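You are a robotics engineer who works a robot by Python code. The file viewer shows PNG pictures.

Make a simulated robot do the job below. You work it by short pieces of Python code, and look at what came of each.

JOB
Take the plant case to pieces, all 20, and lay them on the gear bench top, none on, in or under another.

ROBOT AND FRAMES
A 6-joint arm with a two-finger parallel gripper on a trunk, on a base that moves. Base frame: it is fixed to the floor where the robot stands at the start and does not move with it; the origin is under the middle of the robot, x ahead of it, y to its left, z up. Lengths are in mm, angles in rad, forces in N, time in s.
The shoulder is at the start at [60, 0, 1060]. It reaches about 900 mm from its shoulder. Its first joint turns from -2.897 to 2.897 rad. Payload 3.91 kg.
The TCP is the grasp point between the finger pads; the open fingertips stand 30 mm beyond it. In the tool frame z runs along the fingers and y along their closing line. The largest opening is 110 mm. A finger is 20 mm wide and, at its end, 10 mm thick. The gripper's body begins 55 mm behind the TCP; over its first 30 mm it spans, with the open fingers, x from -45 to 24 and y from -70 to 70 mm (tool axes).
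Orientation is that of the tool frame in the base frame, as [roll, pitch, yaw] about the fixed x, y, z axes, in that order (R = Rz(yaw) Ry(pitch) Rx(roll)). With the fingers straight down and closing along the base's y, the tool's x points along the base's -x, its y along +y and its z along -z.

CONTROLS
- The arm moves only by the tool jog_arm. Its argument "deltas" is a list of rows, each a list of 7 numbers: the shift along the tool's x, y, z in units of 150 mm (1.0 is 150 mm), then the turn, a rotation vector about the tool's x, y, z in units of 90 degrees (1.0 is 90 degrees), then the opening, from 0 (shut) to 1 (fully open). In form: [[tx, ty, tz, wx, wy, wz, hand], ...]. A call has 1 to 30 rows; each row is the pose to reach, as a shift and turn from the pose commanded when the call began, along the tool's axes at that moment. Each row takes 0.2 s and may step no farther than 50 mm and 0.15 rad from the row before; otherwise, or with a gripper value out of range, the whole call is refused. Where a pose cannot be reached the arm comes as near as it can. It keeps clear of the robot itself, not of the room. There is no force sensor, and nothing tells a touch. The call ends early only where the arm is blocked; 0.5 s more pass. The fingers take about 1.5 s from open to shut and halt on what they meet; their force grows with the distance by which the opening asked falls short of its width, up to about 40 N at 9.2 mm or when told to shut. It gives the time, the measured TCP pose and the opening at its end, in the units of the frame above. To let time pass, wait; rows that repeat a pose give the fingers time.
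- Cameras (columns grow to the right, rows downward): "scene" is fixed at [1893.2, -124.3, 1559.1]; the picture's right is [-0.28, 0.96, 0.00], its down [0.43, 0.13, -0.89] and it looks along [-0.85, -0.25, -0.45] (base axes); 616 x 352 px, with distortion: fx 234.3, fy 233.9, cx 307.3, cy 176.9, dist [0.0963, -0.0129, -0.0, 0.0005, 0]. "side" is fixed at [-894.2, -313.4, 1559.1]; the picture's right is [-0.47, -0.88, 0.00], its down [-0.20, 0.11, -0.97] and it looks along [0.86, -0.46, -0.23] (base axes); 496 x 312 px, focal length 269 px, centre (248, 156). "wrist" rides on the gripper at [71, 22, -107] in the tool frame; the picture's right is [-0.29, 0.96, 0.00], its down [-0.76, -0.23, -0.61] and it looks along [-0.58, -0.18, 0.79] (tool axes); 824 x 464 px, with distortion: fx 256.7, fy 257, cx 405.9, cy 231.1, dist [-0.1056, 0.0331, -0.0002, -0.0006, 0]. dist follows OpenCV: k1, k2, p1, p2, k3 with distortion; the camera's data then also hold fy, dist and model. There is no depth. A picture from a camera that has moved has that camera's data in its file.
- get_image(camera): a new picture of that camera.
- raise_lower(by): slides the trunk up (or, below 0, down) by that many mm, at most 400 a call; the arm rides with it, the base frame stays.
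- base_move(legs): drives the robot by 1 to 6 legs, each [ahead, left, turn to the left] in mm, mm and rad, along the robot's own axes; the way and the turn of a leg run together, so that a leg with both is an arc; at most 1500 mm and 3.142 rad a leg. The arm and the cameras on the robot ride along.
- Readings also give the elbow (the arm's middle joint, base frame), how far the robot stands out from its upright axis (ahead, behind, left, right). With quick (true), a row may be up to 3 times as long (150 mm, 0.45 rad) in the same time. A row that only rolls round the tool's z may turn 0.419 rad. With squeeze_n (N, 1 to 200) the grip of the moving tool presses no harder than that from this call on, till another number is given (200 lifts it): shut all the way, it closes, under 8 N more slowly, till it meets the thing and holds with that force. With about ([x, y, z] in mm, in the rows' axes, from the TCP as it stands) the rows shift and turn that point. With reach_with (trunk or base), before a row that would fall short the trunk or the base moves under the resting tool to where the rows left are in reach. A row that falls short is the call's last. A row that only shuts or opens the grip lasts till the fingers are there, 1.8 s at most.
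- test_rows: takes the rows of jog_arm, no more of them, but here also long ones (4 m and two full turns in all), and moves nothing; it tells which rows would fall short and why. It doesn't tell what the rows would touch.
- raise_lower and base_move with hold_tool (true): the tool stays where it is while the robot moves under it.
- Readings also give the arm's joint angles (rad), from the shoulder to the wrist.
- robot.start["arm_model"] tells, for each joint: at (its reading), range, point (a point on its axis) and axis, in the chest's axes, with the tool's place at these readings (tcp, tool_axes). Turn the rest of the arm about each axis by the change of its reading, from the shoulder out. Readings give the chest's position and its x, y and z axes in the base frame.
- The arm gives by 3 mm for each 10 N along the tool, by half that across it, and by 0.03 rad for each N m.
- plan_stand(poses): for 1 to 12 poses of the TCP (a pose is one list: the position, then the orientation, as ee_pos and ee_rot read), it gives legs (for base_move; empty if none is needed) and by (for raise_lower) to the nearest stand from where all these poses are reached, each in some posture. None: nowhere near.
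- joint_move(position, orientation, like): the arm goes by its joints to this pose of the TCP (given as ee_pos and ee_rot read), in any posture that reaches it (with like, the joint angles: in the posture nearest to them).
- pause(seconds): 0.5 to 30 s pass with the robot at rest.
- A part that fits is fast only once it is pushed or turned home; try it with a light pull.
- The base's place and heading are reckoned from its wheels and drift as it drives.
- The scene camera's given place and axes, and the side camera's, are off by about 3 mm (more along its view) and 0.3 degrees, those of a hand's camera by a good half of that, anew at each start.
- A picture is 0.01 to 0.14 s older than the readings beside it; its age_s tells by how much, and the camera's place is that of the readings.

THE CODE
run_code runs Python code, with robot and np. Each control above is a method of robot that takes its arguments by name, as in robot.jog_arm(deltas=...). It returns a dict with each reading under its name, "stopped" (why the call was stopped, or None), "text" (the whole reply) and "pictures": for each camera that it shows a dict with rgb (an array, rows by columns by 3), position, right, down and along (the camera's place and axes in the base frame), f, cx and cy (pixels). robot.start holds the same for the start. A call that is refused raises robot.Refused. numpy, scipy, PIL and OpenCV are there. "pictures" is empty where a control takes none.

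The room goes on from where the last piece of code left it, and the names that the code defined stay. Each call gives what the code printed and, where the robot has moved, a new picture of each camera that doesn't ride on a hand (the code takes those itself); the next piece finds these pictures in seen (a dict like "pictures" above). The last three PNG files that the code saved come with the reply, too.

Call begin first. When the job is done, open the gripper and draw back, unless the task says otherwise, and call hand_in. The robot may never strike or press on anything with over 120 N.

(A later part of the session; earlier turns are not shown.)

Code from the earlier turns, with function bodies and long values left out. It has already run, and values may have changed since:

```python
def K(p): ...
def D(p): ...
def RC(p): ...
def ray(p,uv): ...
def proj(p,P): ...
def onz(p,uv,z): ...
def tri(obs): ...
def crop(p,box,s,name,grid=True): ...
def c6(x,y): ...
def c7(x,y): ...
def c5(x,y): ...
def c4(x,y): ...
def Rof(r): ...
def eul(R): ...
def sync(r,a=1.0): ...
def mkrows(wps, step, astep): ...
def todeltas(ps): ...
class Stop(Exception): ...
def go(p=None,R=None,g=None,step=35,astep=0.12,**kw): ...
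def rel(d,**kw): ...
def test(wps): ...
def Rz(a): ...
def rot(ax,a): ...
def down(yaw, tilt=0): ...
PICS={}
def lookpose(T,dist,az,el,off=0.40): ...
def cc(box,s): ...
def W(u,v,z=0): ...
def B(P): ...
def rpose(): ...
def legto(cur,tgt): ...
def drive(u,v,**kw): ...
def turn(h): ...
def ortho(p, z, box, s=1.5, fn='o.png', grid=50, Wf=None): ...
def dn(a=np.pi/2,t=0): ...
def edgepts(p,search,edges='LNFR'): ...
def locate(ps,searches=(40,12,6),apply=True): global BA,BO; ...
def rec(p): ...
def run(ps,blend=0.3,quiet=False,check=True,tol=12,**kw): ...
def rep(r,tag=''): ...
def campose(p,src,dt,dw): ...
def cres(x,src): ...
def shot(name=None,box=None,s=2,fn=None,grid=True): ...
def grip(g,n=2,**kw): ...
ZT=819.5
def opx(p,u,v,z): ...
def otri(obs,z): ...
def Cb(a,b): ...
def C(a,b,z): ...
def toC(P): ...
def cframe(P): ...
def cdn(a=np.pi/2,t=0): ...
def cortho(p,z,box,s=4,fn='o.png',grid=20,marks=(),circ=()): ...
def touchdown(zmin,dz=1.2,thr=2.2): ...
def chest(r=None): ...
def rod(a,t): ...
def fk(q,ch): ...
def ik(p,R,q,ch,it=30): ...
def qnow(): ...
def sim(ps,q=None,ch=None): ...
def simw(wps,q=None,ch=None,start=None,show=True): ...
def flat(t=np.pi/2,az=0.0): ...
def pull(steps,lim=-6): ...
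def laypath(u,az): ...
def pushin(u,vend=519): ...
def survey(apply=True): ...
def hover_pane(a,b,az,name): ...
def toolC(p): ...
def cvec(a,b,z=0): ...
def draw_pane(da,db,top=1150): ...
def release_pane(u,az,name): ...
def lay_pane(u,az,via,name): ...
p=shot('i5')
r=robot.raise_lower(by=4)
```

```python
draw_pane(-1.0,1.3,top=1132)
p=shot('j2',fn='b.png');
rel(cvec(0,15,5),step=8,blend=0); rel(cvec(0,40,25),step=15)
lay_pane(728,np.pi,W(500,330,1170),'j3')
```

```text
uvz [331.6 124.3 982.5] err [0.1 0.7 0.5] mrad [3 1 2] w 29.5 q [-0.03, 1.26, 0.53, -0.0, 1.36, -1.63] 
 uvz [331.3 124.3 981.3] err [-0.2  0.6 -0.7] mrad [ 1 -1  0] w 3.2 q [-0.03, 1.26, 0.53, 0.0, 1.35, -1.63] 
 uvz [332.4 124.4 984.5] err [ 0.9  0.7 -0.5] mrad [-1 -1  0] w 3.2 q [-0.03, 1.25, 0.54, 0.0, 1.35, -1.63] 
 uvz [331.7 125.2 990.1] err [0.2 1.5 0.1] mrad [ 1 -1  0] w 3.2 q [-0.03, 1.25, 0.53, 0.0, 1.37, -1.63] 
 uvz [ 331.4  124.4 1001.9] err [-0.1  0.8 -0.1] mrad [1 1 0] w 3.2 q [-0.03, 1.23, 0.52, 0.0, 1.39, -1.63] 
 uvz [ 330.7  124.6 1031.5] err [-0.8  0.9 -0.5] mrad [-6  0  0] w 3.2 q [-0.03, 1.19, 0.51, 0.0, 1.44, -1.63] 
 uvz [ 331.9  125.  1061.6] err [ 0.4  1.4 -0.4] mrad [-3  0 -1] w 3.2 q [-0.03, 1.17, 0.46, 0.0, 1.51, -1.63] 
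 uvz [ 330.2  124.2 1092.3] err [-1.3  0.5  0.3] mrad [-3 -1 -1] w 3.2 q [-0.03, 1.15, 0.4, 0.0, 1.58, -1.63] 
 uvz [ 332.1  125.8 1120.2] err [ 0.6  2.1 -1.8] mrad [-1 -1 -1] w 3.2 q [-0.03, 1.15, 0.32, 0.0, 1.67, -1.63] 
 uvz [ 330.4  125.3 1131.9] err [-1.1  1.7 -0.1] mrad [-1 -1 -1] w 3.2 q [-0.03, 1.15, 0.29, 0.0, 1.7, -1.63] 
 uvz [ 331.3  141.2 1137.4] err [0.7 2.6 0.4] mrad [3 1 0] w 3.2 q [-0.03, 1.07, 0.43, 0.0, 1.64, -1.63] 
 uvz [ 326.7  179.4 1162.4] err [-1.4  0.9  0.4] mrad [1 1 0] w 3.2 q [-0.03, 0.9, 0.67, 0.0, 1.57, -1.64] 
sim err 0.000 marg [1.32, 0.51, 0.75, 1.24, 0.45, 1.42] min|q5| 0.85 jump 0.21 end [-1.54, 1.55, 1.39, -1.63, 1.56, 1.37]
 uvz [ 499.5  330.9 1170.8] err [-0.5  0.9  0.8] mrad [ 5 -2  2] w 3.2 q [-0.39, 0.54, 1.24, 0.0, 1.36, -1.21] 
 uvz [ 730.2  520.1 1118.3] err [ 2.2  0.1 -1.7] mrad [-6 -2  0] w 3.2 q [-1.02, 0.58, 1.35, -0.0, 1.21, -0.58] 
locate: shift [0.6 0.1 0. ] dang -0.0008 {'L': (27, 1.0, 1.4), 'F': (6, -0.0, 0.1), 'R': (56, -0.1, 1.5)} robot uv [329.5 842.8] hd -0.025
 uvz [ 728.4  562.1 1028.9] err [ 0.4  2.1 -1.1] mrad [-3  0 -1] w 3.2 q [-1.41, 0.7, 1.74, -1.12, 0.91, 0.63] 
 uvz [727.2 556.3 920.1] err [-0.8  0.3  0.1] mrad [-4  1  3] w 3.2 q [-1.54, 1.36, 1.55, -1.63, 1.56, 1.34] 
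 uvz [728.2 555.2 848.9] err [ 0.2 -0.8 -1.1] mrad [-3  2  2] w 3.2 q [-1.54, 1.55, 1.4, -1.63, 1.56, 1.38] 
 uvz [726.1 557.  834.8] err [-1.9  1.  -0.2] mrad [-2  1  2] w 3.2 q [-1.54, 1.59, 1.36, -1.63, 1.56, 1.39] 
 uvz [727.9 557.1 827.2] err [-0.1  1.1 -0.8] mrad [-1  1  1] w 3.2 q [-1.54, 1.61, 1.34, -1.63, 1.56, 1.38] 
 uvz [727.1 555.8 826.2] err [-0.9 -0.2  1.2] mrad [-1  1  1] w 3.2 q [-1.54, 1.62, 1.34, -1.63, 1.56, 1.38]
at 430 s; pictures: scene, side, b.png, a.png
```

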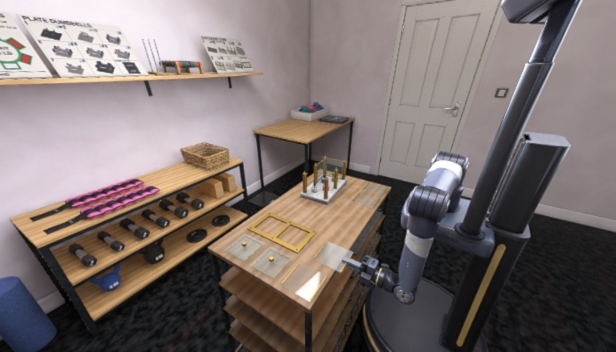

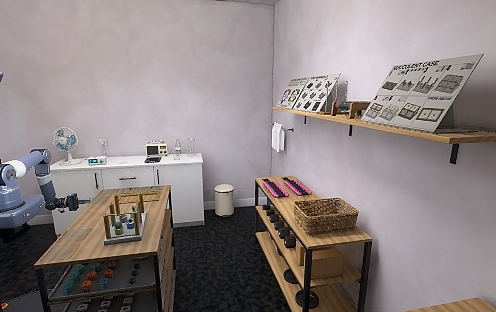

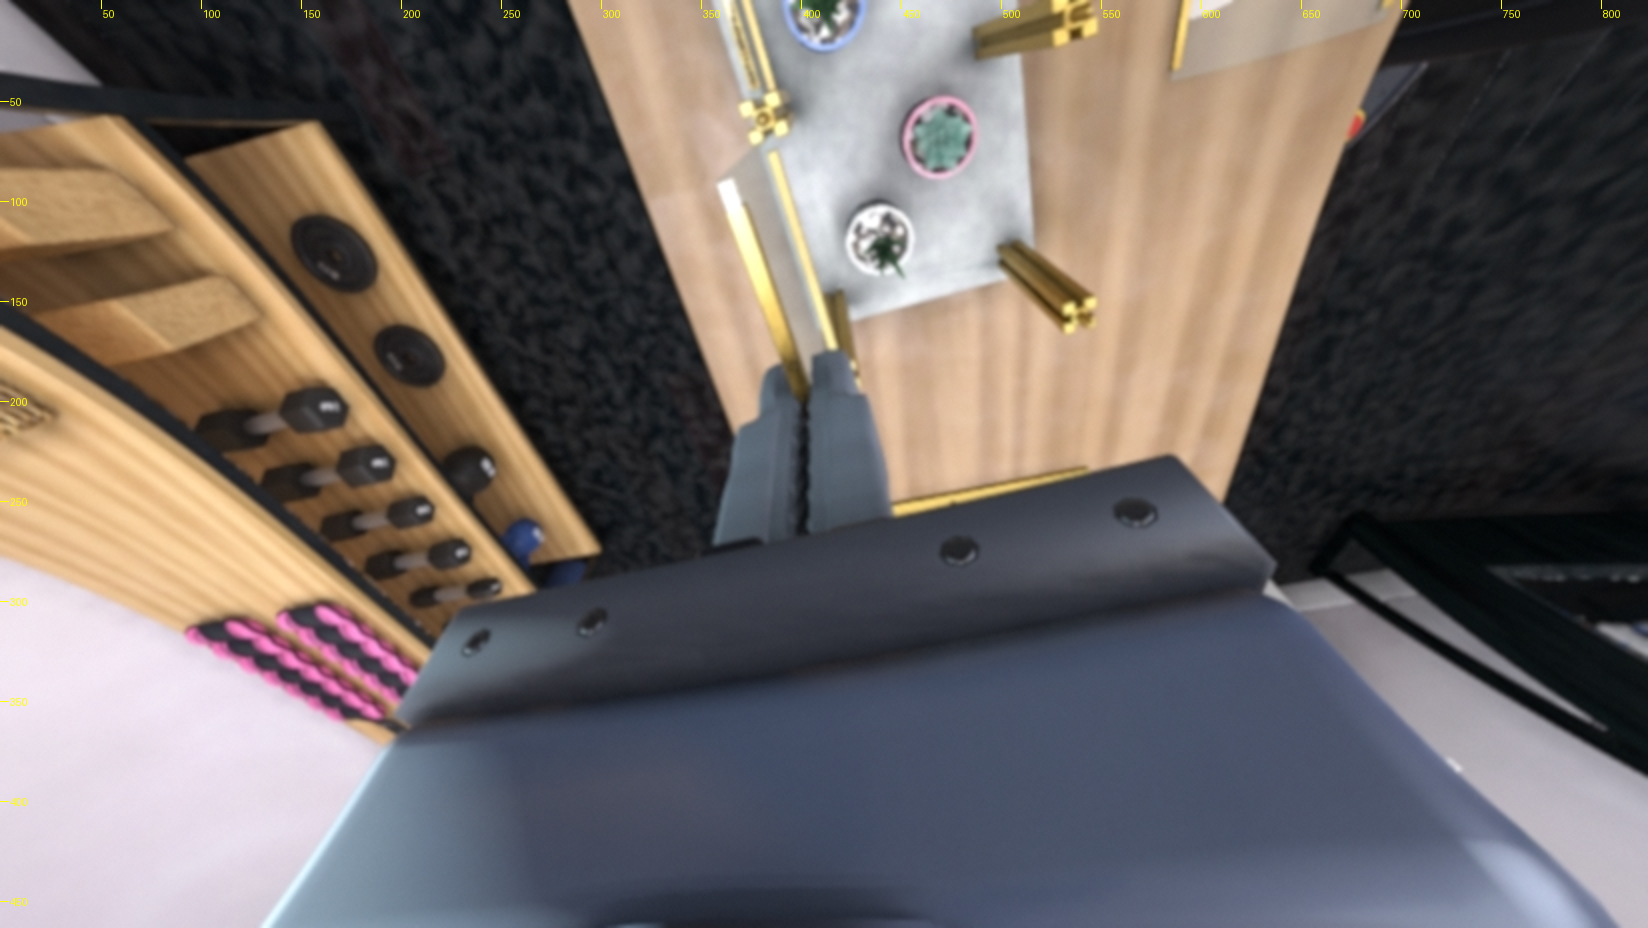

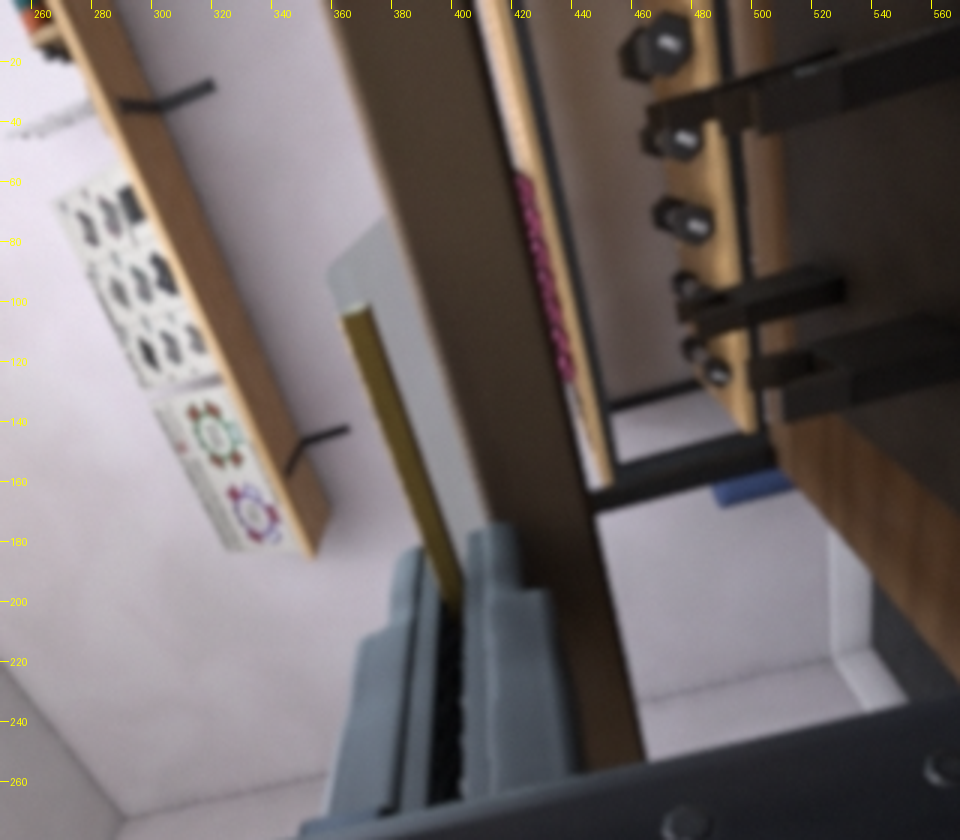

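```python
release_pane(728,np.pi,'j4')
```

```text
uvz [728.1 555.4 821.2] err [ 0.1 -0.6 -0.5] mrad [-1 -2  1] w 3.2 q [-1.54, 1.63, 1.32, -1.63, 1.56, 1.38] 
 uvz [727.8 591.3 822.2] err [-0.2  1.3  0.5] mrad [-1  0  0] w 33.4 q [-1.63, 1.63, 1.33, -1.55, 1.58, 1.38] 
 uvz [728.6 545.1 978.7] err [ 0.6  0.1 -1.3] mrad [ 4 -7 -4] w 60.1 q [-1.06, 0.77, 1.52, 0.01, 0.84, -0.55]
at 439 s; pictures: scene, side, a.png
```

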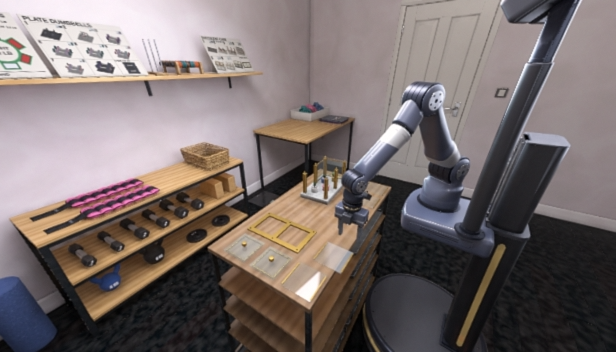

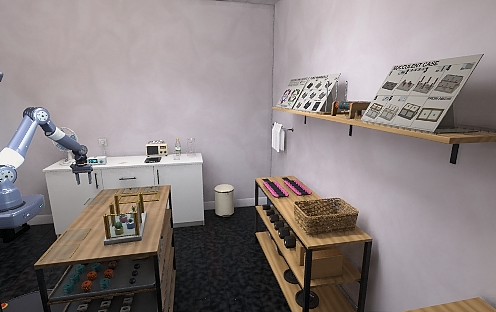

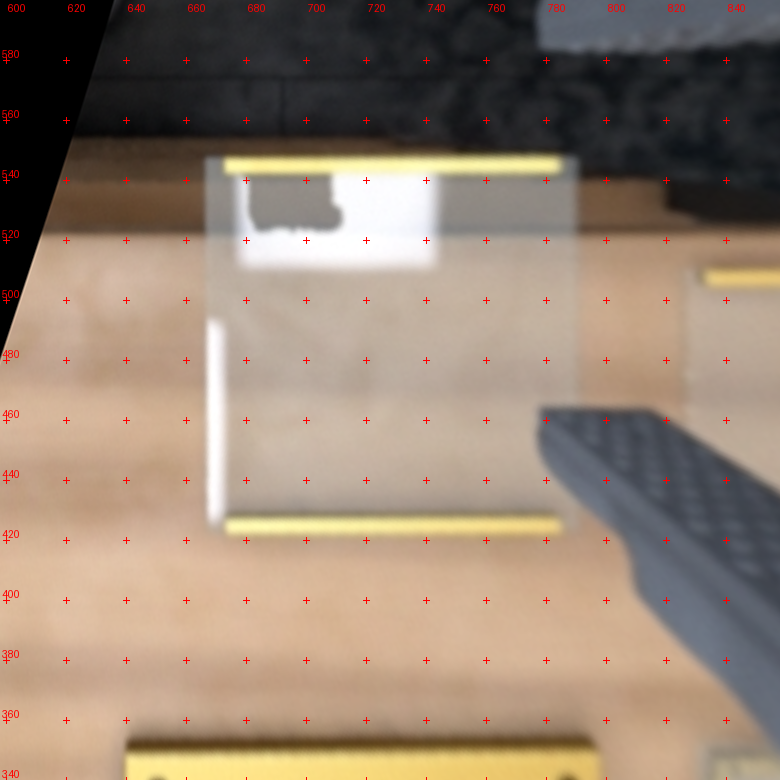

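```python
pushin(728)
p=shot('j5'); ortho(p,ZT+4,(600,990,320,560),3,'b.png',grid=20)
go(W(560,470,1150)); go(W(330,440,1200),dn(np.pi/2+0.25,0.1))
drive(170,833); survey()
simw([(C(-67.5,-67.5,1060),cdn(np.pi)),(C(-67.5,-67.5,982),cdn(np.pi)),(C(-67.5,-67.5,1132),cdn(np.pi))]);
```

```text
uvz [727.9 569.8 899.2] err [-0.1 -0.2 -0.8] mrad [ 3  0 -2] w 60.1 q [-1.1, 0.92, 1.57, 0.0, 0.65, 1.07] 
 uvz [727.5 568.6 865.5] err [-0.5 -1.4  0.5] mrad [3 1 2] w 60.1 q [-1.1, 1.01, 1.55, 0.0, 0.58, 1.07] 
 uvz [728.  569.  856.5] err [-0.  -1.   1.5] mrad [2 1 1] w 60.1 q [-1.11, 1.03, 1.54, 0.0, 0.57, 1.07] 
 uvz [727.3 565.8 850.9] err [-0.7  1.8 -0.1] mrad [2 0 1] w 60.1 q [-1.09, 1.05, 1.53, 0.01, 0.56, 1.06] 
 uvz [729.1 539.5 850.4] err [ 1.1 -0.5 -0.6] mrad [1 0 1] w 60.1 q [-1.05, 1.06, 1.48, 0.01, 0.6, 1.02] 
 uvz [727.2 518.2 851.5] err [-0.8 -0.8  0.5] mrad [1 0 1] w 60.1 q [-1.01, 1.08, 1.44, 0.0, 0.62, 0.98] 
 uvz [728.7 525.  963.4] err [0.7 0.  3.4] mrad [1 0 0] w 109.9 q [-1.02, 0.83, 1.48, 0.0, 0.83, 0.99] 
 uvz [ 559.9  469.7 1151.1] err [-0.1 -0.3  1.1] mrad [ 1 -2  0] w 109.9 q [-0.66, 0.32, 1.62, 0.0, 1.21, 0.63] 
 uvz [ 329.5  441.2 1200.3] err [-0.5  1.2  0.3] mrad [ 0 -1  1] w 109.9 q [-0.04, 0.2, 1.61, -0.02, 1.43, -0.23] 
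base [739.8, 325.2, -1.789] uv [170.8 832.4] None
 uvz [ 171.2  440.8 1200.3] err [0.4 0.8 0.3] mrad [-1  3  3] w 109.9 q [-0.04, 0.17, 1.64, -0.02, 1.43, -0.23] 
locate: shift [0.7 2.6 0. ] dang 0.0019 {'L': (76, 0.1, 0.3), 'N': (36, 0.0, 0.3), 'R': (14, -0.6, 0.5)} robot uv [170.6 830.5] hd -0.027
sim err 0.000 marg [2.79, 0.81, 0.26, 2.83, 0.31, 1.41] min|q5| 1.32 jump 0.19 end [-0.07, 1.15, 0.29, 0.0, 1.7, -1.59]
at 457 s; pictures: scene, side, b.png
```

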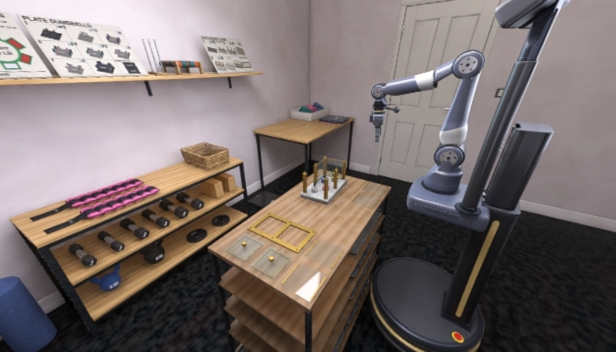

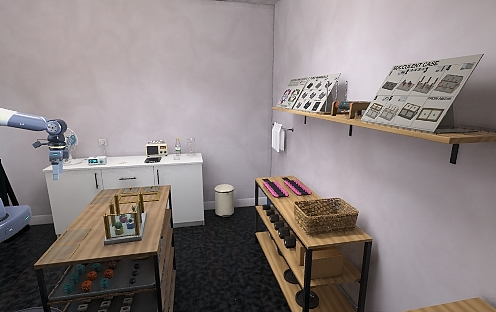

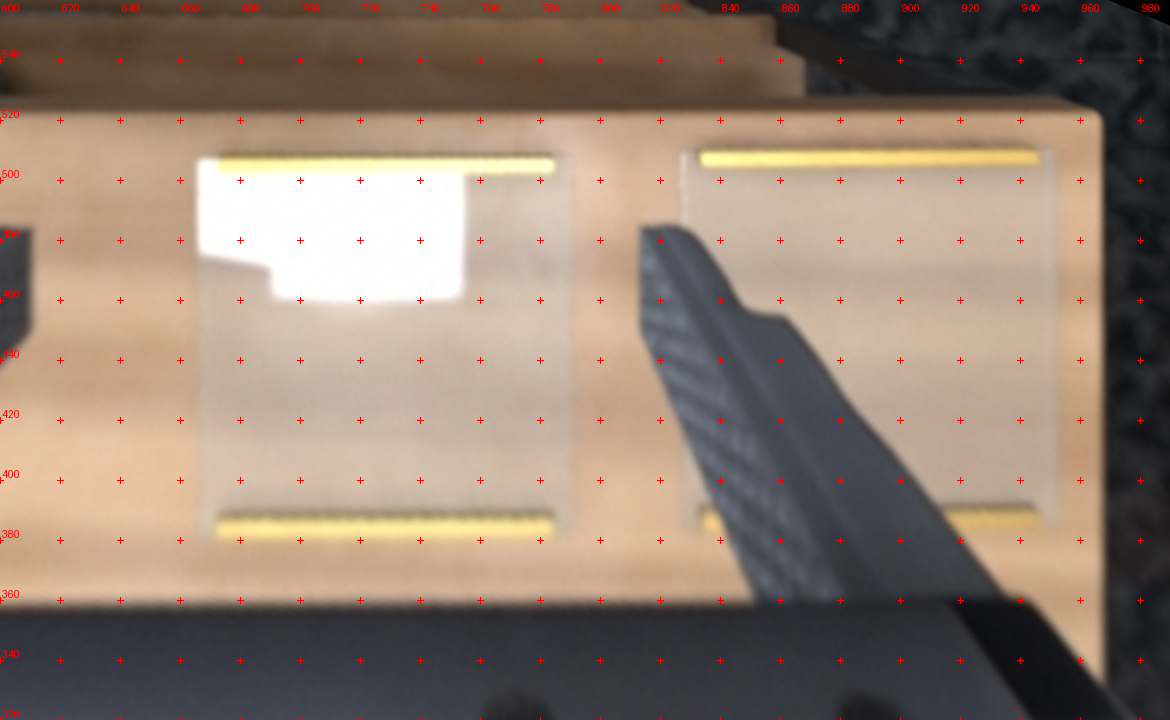

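```python
go(W(190,300,1120),dn(np.pi),g=0.27); hover_pane(-67.5,-67.5,np.pi,'k1'); print(toolC(PICS['k1']))
```

```text
uvz [ 190.6  299.9 1120. ] err [ 0.6 -0.1 -0. ] mrad [ 1 -2 -3] w 29.7 q [-0.07, 0.56, 1.37, 0.0, 1.21, -1.52] 
 uvz [ 197.6  114.1 1061.2] err [0.2 0.3 1.2] mrad [ 3 -4 -4] w 29.8 q [-0.07, 1.17, 0.46, 0.0, 1.52, -1.59] 
 uvz [ 199.3  113.1 1019.2] err [ 1.8 -0.6 -0.8] mrad [ 2 -3 -3] w 29.8 q [-0.07, 1.21, 0.52, 0.0, 1.42, -1.59] 
[ -65.3  -68.1 1020.2]
at 463 s; pictures: scene, side, a.png
```

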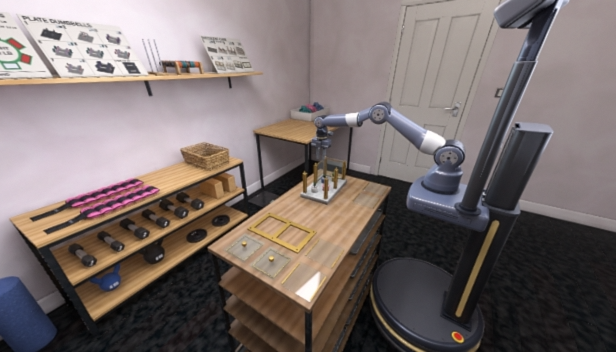

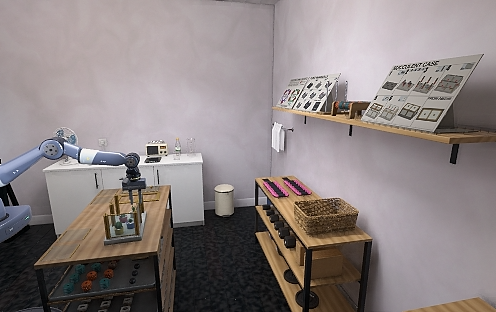

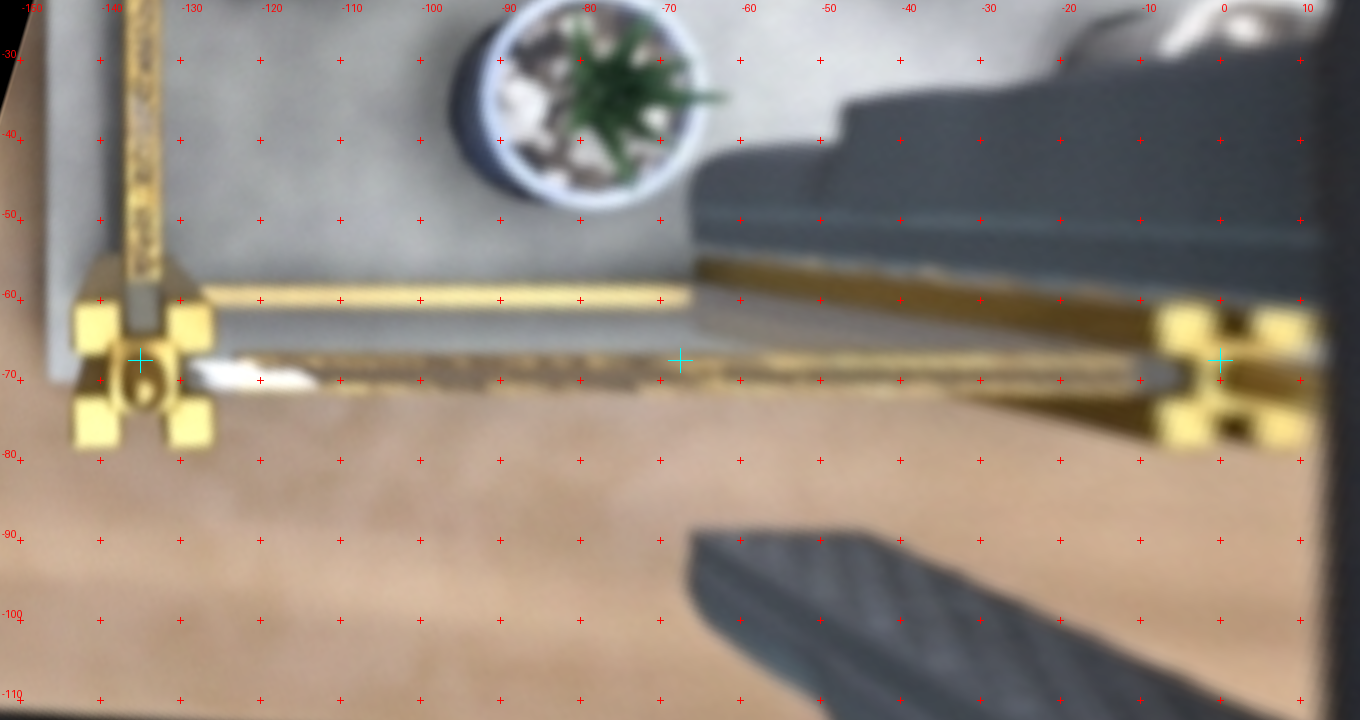

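```python
draw_pane(-1.2,-0.7,top=1132)
p=shot('k2',fn='b.png');
rel(cvec(0,15,5),step=8,blend=0); rel(cvec(0,40,25),step=15)
lay_pane(566,np.pi,W(350,330,1170),'k3')
```

```text
uvz [196.6 113.3 982.4] err [-0.3  0.5  0.4] mrad [ 1 -2 -2] w 29.8 q [-0.07, 1.25, 0.53, 0.0, 1.35, -1.59] 
 uvz [196.5 113.2 982.2] err [-0.4  0.4  0.2] mrad [ 1 -4 -2] w 3.5 q [-0.07, 1.25, 0.54, 0.0, 1.35, -1.59] 
 uvz [197.5 113.  986.2] err [0.7 0.2 1.2] mrad [ 1 -4 -2] w 3.5 q [-0.07, 1.25, 0.54, 0.0, 1.36, -1.59] 
 uvz [197.5 114.  989.1] err [ 0.7  1.2 -0.9] mrad [-1 -3 -1] w 3.5 q [-0.07, 1.24, 0.54, 0.0, 1.36, -1.59] 
 uvz [ 197.2  113.5 1002.9] err [0.3 0.6 0.9] mrad [ 1 -4  0] w 3.5 q [-0.07, 1.23, 0.52, 0.0, 1.39, -1.59] 
 uvz [ 197.4  112.5 1031.8] err [ 0.6 -0.3 -0.2] mrad [-2 -4  0] w 3.5 q [-0.07, 1.2, 0.5, 0.0, 1.45, -1.59] 
 uvz [ 197.8  114.1 1063.5] err [1.  1.3 1.5] mrad [-2 -4  0] w 3.5 q [-0.07, 1.17, 0.46, 0.0, 1.52, -1.59] 
 uvz [ 197.5  114.4 1092.8] err [0.6 1.6 0.8] mrad [-2 -4  0] w 3.5 q [-0.07, 1.15, 0.4, 0.0, 1.59, -1.59] 
 uvz [ 197.2  113.  1122.9] err [0.4 0.2 0.9] mrad [-2 -4  0] w 3.5 q [-0.07, 1.15, 0.32, 0.0, 1.67, -1.59] 
 uvz [ 197.3  113.3 1132.1] err [0.4 0.5 0.1] mrad [-2 -4  0] w 3.5 q [-0.07, 1.15, 0.28, 0.0, 1.7, -1.59] 
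 uvz [ 196.2  128.8 1137.4] err [0.3 1.  0.4] mrad [ 1 -4  0] w 3.5 q [-0.07, 1.07, 0.43, 0.0, 1.64, -1.59] 
 uvz [ 193.7  168.3 1162.3] err [0.3 0.6 0.3] mrad [-2 -4  0] w 3.5 q [-0.06, 0.9, 0.67, 0.0, 1.57, -1.59] 
sim err 0.000 marg [1.29, 0.51, 0.77, 1.27, 0.44, 1.46] min|q5| 0.86 jump 0.21 end [-1.57, 1.55, 1.4, -1.59, 1.57, 1.38]
 uvz [ 351.1  331.1 1171. ] err [1.1 1.1 1. ] mrad [-1 -1  5] w 3.5 q [-0.42, 0.52, 1.28, 0.0, 1.35, -1.19] 
 uvz [ 565.3  520.  1117.8] err [-0.7 -0.  -2.2] mrad [-5  4 -4] w 3.5 q [-1.03, 0.56, 1.39, -0.0, 1.2, -0.56] 
locate: shift [-0.7 -1.4  0. ] dang 0.0014 {'L': (24, 1.0, 2.6), 'R': (50, -0.2, 1.6)} robot uv [171.8 832.3] hd -0.029
 uvz [ 566.2  560.1 1029.3] err [ 0.2  0.1 -0.7] mrad [ 1 -3  2] w 3.5 q [-1.44, 0.68, 1.76, -1.1, 0.91, 0.65] 
 uvz [565.9 557.3 918.5] err [-0.1  1.3 -1.5] mrad [3 4 2] w 3.5 q [-1.57, 1.36, 1.56, -1.6, 1.56, 1.34] 
 uvz [566.5 556.4 850.1] err [0.5 0.4 0.1] mrad [-3  1  2] w 3.5 q [-1.57, 1.55, 1.4, -1.6, 1.57, 1.39] 
 uvz [565.1 555.6 834.8] err [-0.9 -0.4 -0.2] mrad [-2 -1  2] w 3.5 q [-1.57, 1.59, 1.37, -1.6, 1.57, 1.4] 
 uvz [565.9 556.1 828.6] err [-0.1  0.1  0.6] mrad [-1 -1  1] w 3.5 q [-1.57, 1.61, 1.35, -1.6, 1.57, 1.4] 
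 uvz [564.9 556.7 825.4] err [-1.1  0.7  0.4] mrad [-1 -1  1] w 3.5 q [-1.57, 1.62, 1.35, -1.6, 1.57, 1.4]
at 488 s; pictures: scene, side, b.png, a.png
```

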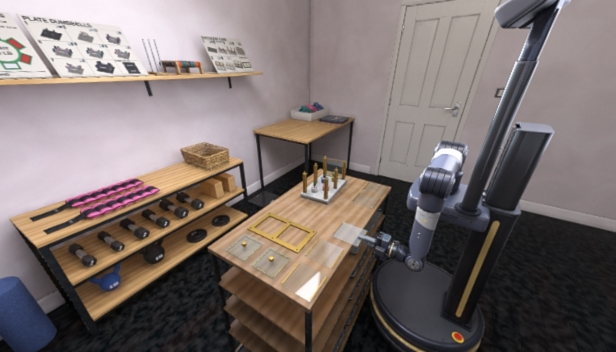

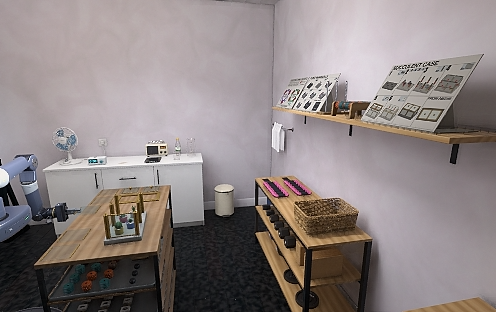

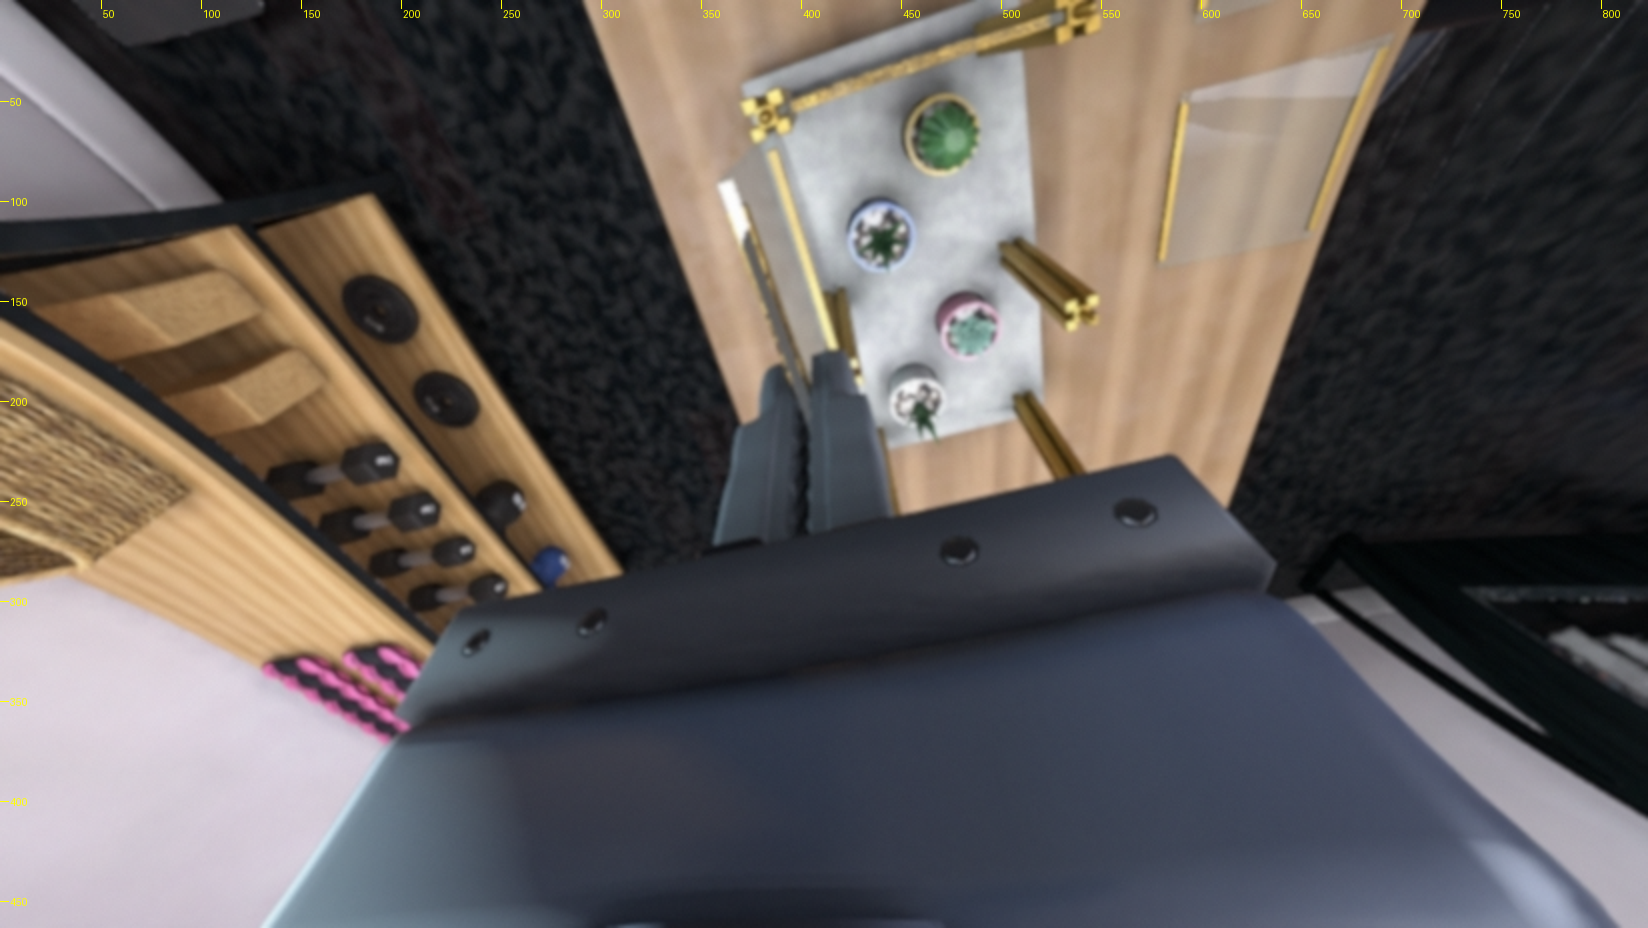

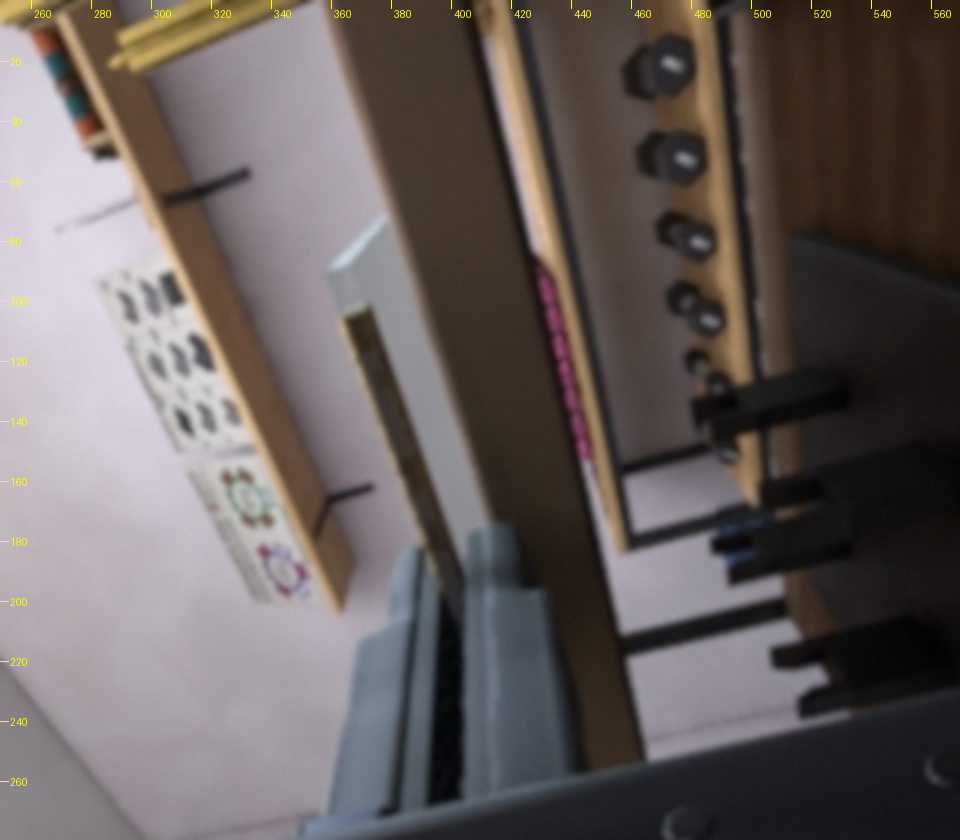

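```python
release_pane(566,np.pi,'k4')
```

```text
uvz [564.9 556.5 822.5] err [-1.1  0.5  0.8] mrad [-1  0  0] w 3.5 q [-1.57, 1.63, 1.34, -1.6, 1.57, 1.4] 
 uvz [564.6 589.8 821.3] err [-1.4 -0.2 -0.4] mrad [-1  1  0] w 33.3 q [-1.66, 1.63, 1.34, -1.52, 1.58, 1.39] 
 uvz [565.8 543.8 980. ] err [-0.2 -1.2 -0. ] mrad [ 4 -4  2] w 60.0 q [-1.08, 0.75, 1.56, 0.01, 0.83, -0.53]
at 497 s; pictures: scene, side, a.png
```

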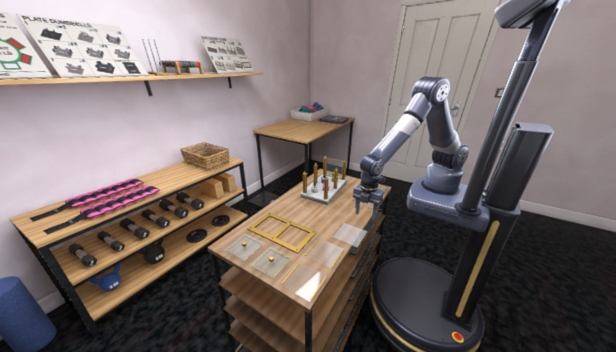

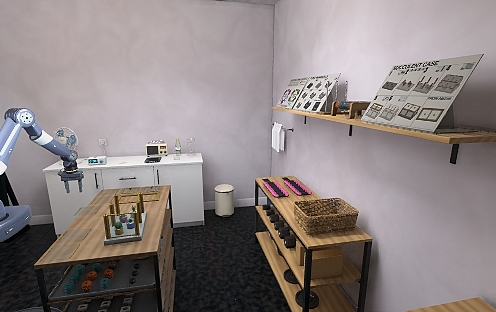

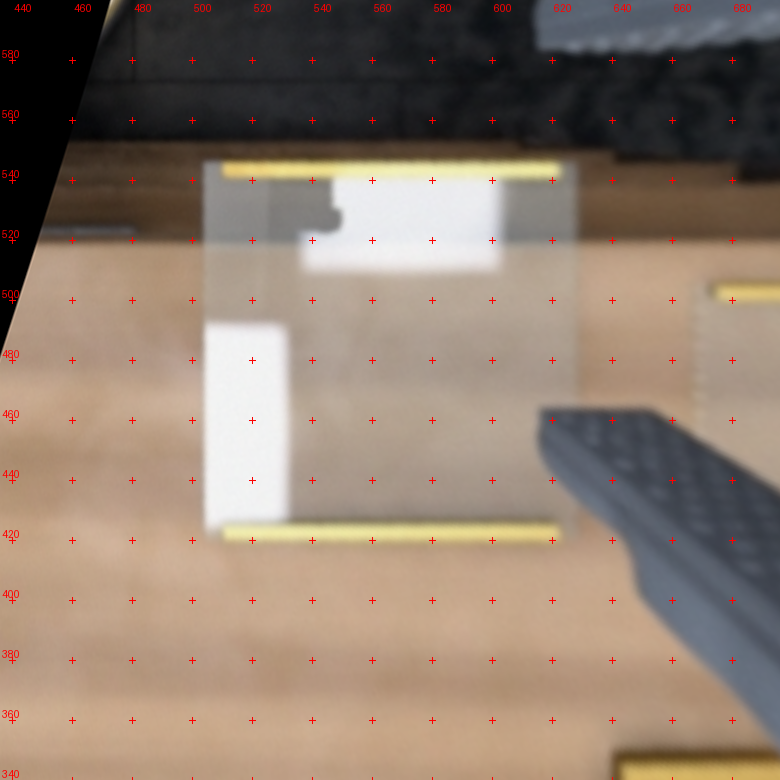

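```python
pushin(566,517.5)
p=shot('k5'); ortho(p,ZT+4,(430,830,320,560),3,'b.png',grid=20)
go(W(400,440,1120)); go(W(150,300,1100),cdn(),g=0.27); hover_pane(-135,0,np.pi/2,'l1'); print(toolC(PICS['l1']))
wp=[(C(-135,0,1150),cdn()),(W(250,380,1160),dn(np.pi))]+laypath(404,np.pi)+[(W(404,556,821),flat(az=np.pi)),(W(404,590,821),flat(az=np.pi)),(W(404,590,920),flat(az=np.pi)),(W(404,565,1000),flat(0.8,np.pi)),(W(404,545,980),dn(np.pi)),(W(404,570,900),dn()),(W(404,570,851),dn()),(W(404,518,851),dn())]
simw(wp);test(wp);
```

```text
uvz [566.1 569.8 900.1] err [ 0.1 -0.2  0.1] mrad [ 4  2 -4] w 60.0 q [-1.12, 0.92, 1.59, 0.0, 0.64, 1.1] 
 uvz [565.  569.4 865.4] err [-1.  -0.6  0.4] mrad [1 0 1] w 60.0 q [-1.12, 1.0, 1.58, 0.0, 0.57, 1.09] 
 uvz [565.6 570.9 855.2] err [-0.4  0.9  0.2] mrad [3 2 1] w 60.0 q [-1.12, 1.02, 1.57, 0.0, 0.55, 1.09] 
 uvz [565.1 563.4 849.9] err [-0.9 -0.6 -1.1] mrad [2 1 1] w 60.0 q [-1.11, 1.04, 1.55, 0.01, 0.55, 1.08] 
 uvz [566.3 539.1 851.9] err [ 0.3 -0.9  0.9] mrad [ 1 -1  0] w 60.0 q [-1.07, 1.05, 1.51, 0.01, 0.58, 1.03] 
 uvz [566.5 516.  851.7] err [ 0.5 -1.5  0.7] mrad [1 1 0] w 60.0 q [-1.02, 1.07, 1.47, 0.0, 0.61, 0.99] 
 uvz [567.4 523.3 960.8] err [ 1.4 -0.2  0.8] mrad [-1  1  0] w 109.6 q [-1.04, 0.82, 1.51, 0.0, 0.82, 1.01] 
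 uvz [ 398.4  440.5 1120.4] err [-1.6  0.5  0.4] mrad [ 0 -3  0] w 109.6 q [-0.63, 0.39, 1.62, 0.0, 1.13, 0.6] 
 uvz [ 148.8  300.  1100.9] err [-1.2 -0.   0.9] mrad [ 5  3 -3] w 39.9 q [0.02, 0.59, 1.4, -0.0, 1.16, -0.1] 
 uvz [ 125.9  176.2 1060.5] err [ 0.  -0.7  0.5] mrad [-1 -2 -3] w 29.1 q [0.05, 0.95, 0.9, 0.0, 1.3, -0.14] 
 uvz [ 125.1  177.3 1020.1] err [-0.7  0.5  0.1] mrad [-1 -1 -2] w 29.1 q [0.05, 1.0, 0.93, 0.0, 1.21, -0.14] 
[-135.3    0.8 1019.5]
sim err 0.000 marg [1.16, 0.36, 0.38, 1.19, 0.42, 1.13] min|q5| 0.20 jump 0.35 end [-0.78, 0.94, 1.91, -0.0, 0.29, 0.75]
would fall short: row 11, 12, 13, 14, 15, 16 (row 11: the arm would meet the robot's body; short by 58.0 mm and 0.436 rad; another posture of the arm reaches the last pose; with reach_with the robot looks for a place from which the rows are in reach)
at 516 s; pictures: scene, side, b.png, a.png
```

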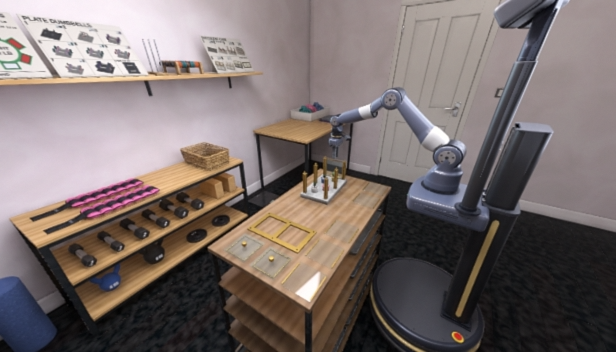

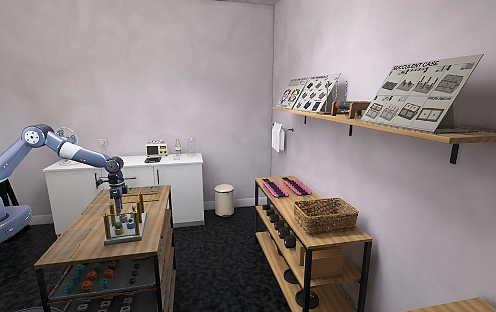

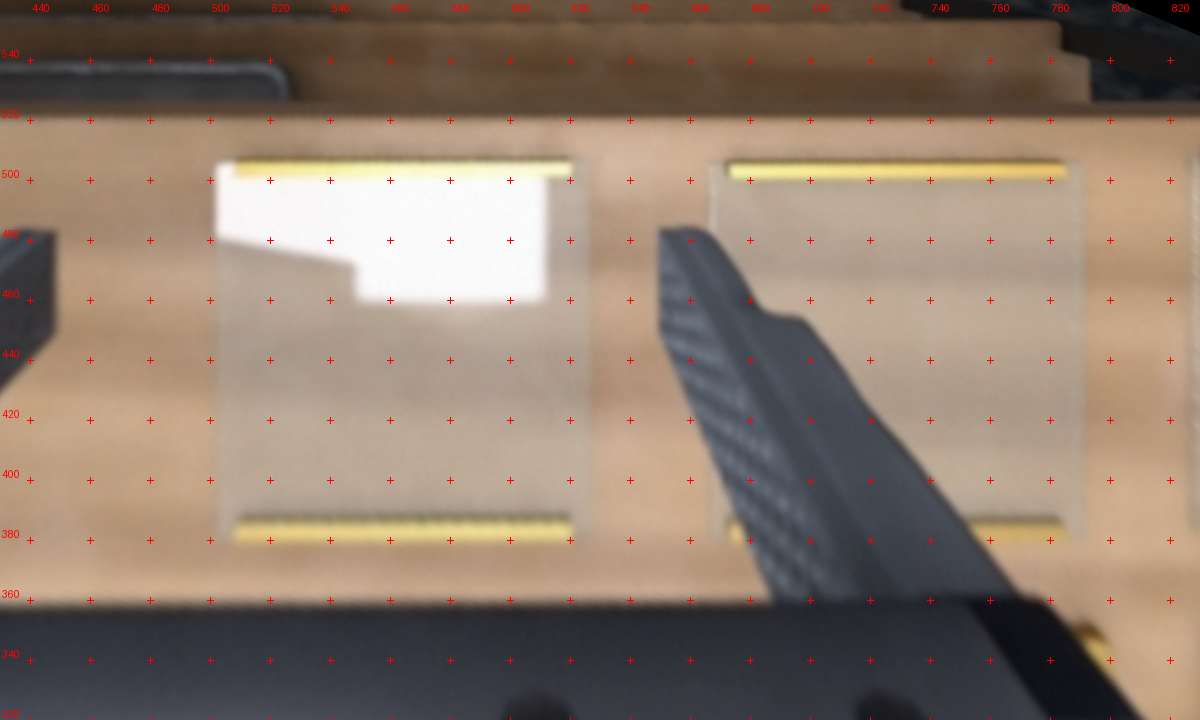

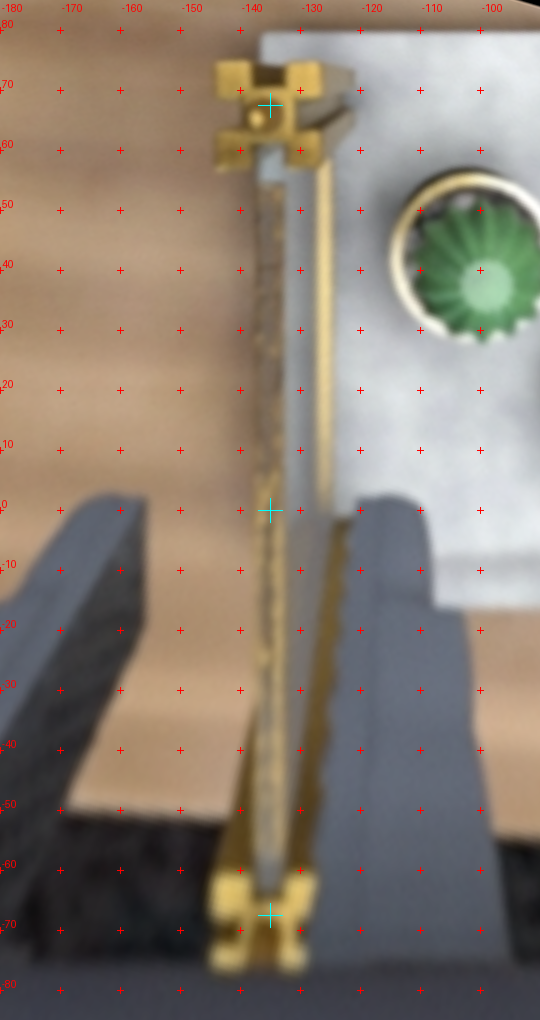

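```python
draw_pane(0.3,-2.0)
p=shot('l2',fn='b.png');
go(W(150,380,1180)); go(W(170,440,1200),dn(np.pi/2+0.25,0.1))
drive(165,850); drive(70,850); survey()
```

```text
uvz [126.1 175.7 982.4] err [0.  0.7 0.4] mrad [ 0 -1 -2] w 29.1 q [0.05, 1.06, 0.94, 0.0, 1.14, -0.13] 
 uvz [126.  175.8 982.2] err [-0.   0.8  0.2] mrad [ 4 -1  1] w 3.5 q [0.04, 1.06, 0.94, 0.0, 1.15, -0.13] 
 uvz [126.5 176.4 985.5] err [0.5 1.4 0.5] mrad [2 0 1] w 3.5 q [0.04, 1.05, 0.94, 0.0, 1.15, -0.13] 
 uvz [126.1 176.3 990.8] err [0.1 1.3 0.8] mrad [ 3 -1  1] w 3.5 q [0.05, 1.04, 0.93, 0.0, 1.16, -0.13] 
 uvz [ 125.8  175.3 1003. ] err [-0.2  0.3  1. ] mrad [2 0 1] w 3.5 q [0.04, 1.03, 0.92, 0.0, 1.19, -0.13] 
 uvz [ 126.1  176.1 1031.6] err [ 0.   1.1 -0.4] mrad [ 3 -1  1] w 3.5 q [0.05, 0.99, 0.91, 0.0, 1.25, -0.13] 
 uvz [ 125.7  175.  1063.4] err [-0.4 -0.   1.4] mrad [ 3 -1  1] w 3.5 q [0.05, 0.96, 0.88, 0.0, 1.31, -0.13] 
 uvz [ 126.4  176.3 1091. ] err [ 0.4  1.3 -1. ] mrad [ 2  3 -1] w 3.5 q [0.04, 0.92, 0.84, -0.0, 1.37, -0.13] 
 uvz [ 126.1  176.1 1122.3] err [0.  1.1 0.3] mrad [ 1  1 -3] w 3.5 q [0.05, 0.9, 0.79, 0.0, 1.45, -0.13] 
 uvz [ 125.4  175.2 1149.6] err [-0.6  0.1 -0.4] mrad [ 3  1 -3] w 3.5 q [0.04, 0.88, 0.74, 0.0, 1.52, -0.13] 
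 uvz [ 149.7  380.9 1180.6] err [-0.3  0.9  0.6] mrad [ 0  2 -3] w 3.5 q [0.02, 0.29, 1.56, 0.0, 1.3, -0.11] 
 uvz [ 171.5  439.7 1199.9] err [ 1.5 -0.3 -0.1] mrad [ 1 -1  2] w 3.5 q [-0.04, 0.17, 1.64, -0.02, 1.43, -0.23] 
base [739.3, 348.3, -1.795] uv [165.8 853. ] None
base [641.4, 361.5, -1.783] uv [ 67.1 847.4] None
 uvz [  67.4  440.2 1199. ] err [ 0.3  0.2 -1. ] mrad [1 1 1] w 3.5 q [-0.04, 0.21, 1.6, -0.02, 1.43, -0.24] 
locate: shift [-1.1 -0.8  0. ] dang -0.0010 {'L': (66, 0.2, 0.4), 'N': (15, 0.3, 2.0), 'R': (18, -0.6, 0.5)} robot uv [ 67.8 847.8] hd -0.020
at 532 s; pictures: scene, side, b.png
```

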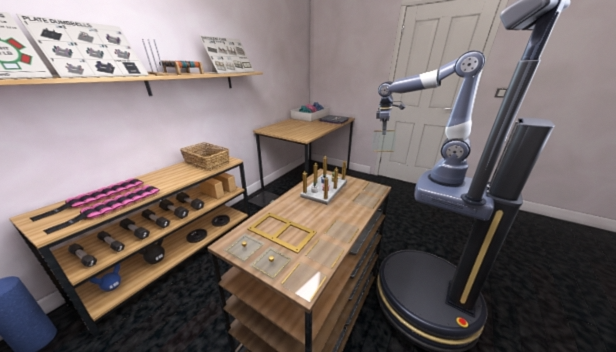

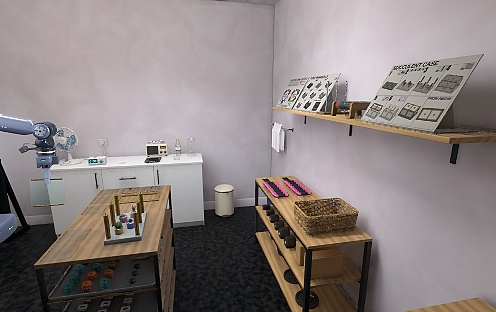

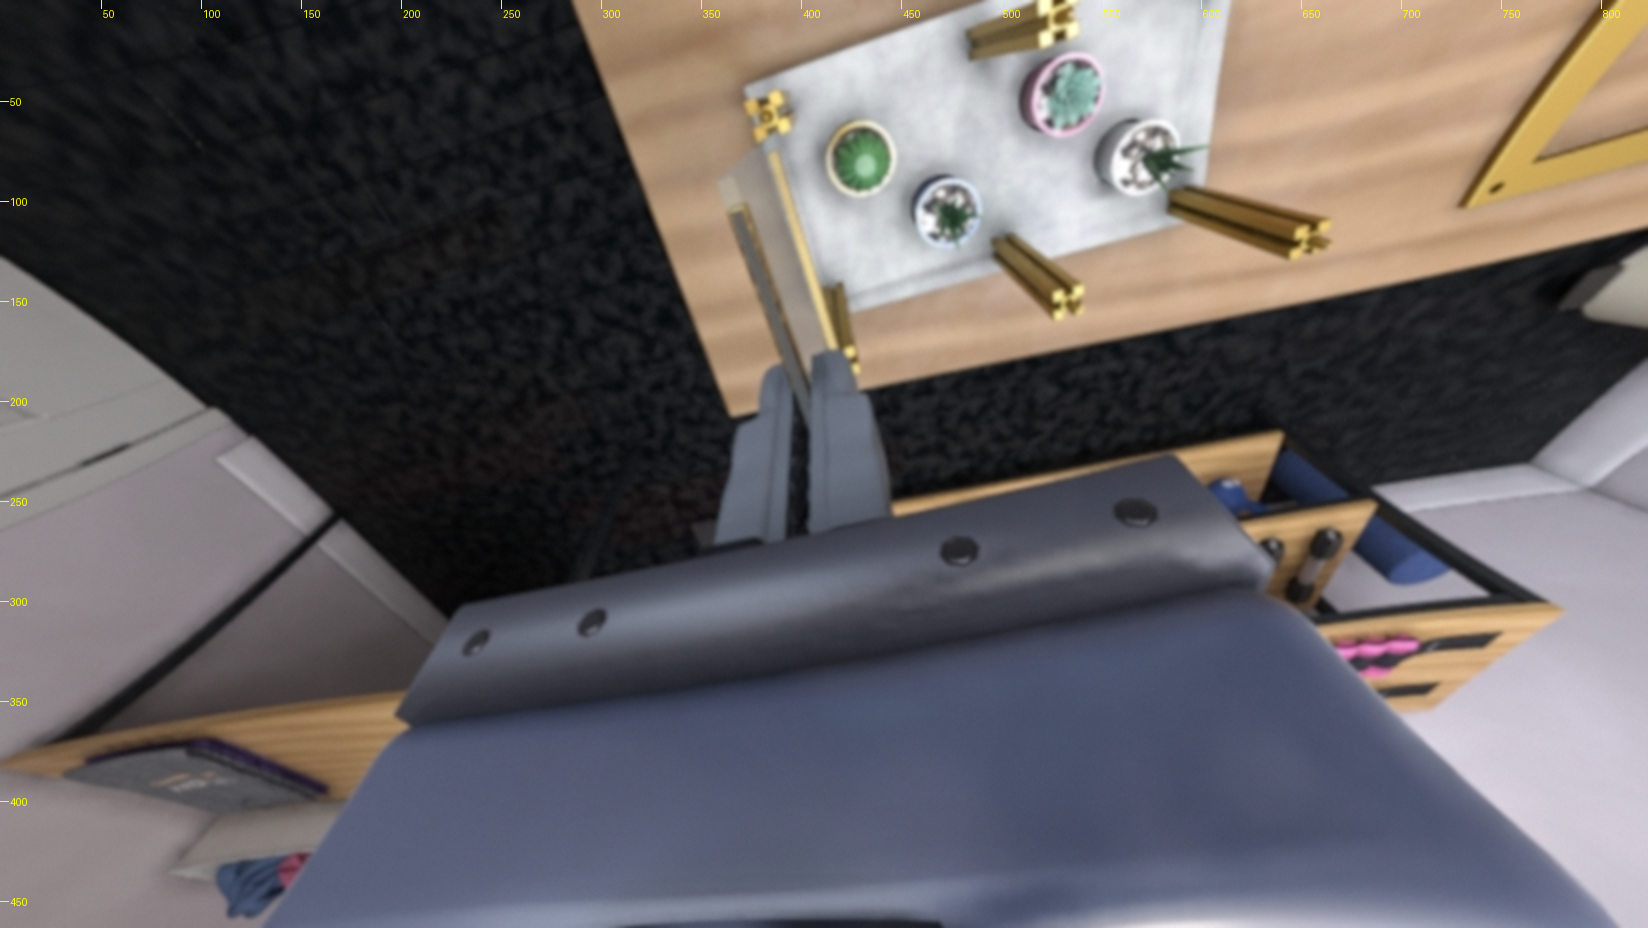

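```python
lay_pane(404,np.pi,W(250,420,1180),'l3')
```

```text
sim err 0.000 marg [1.34, 0.51, 0.69, 1.21, 0.44, 1.44] min|q5| 0.75 jump 0.26 end [-1.52, 1.55, 1.58, -1.65, 1.57, 1.56]
 uvz [ 251.4  420.6 1178.3] err [ 1.4  0.6 -1.7] mrad [-4 -7 -4] w 3.5 q [-0.48, 0.34, 1.5, 0.01, 1.3, -1.12] 
 uvz [ 404.7  520.  1121.9] err [0.7 0.  1.9] mrad [-3 -7 -3] w 3.5 q [-0.92, 0.45, 1.53, 0.0, 1.15, -0.68] 
locate: shift [-0.7  0.   0. ] dang 0.0014 {'L': (44, 0.0, 1.6), 'R': (50, -0.1, 0.6)} robot uv [ 69.1 848.4] hd -0.022
 uvz [ 403.2  559.7 1030.2] err [-0.8 -0.3  0.2] mrad [1 2 4] w 3.5 q [-1.36, 0.59, 1.95, -1.22, 0.83, 0.74] 
 uvz [402.3 555.8 919.3] err [-1.7 -0.2 -0.7] mrad [-3  3  1] w 3.5 q [-1.52, 1.35, 1.74, -1.65, 1.57, 1.52] 
 uvz [403.3 556.2 850.6] err [-0.7  0.2  0.6] mrad [-1  1  1] w 3.5 q [-1.52, 1.55, 1.59, -1.65, 1.57, 1.57] 
 uvz [404.8 555.6 835.4] err [ 0.8 -0.4  0.4] mrad [-1  1  1] w 3.5 q [-1.51, 1.59, 1.55, -1.66, 1.57, 1.57] 
 uvz [404.2 555.2 828.3] err [ 0.2 -0.8  0.3] mrad [3 2 1] w 3.5 q [-1.52, 1.61, 1.53, -1.65, 1.57, 1.57] 
 uvz [405.3 556.4 825.2] err [1.3 0.4 0.2] mrad [1 2 0] w 3.5 q [-1.52, 1.62, 1.52, -1.65, 1.57, 1.57]
at 546 s; pictures: scene, side, a.png
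```

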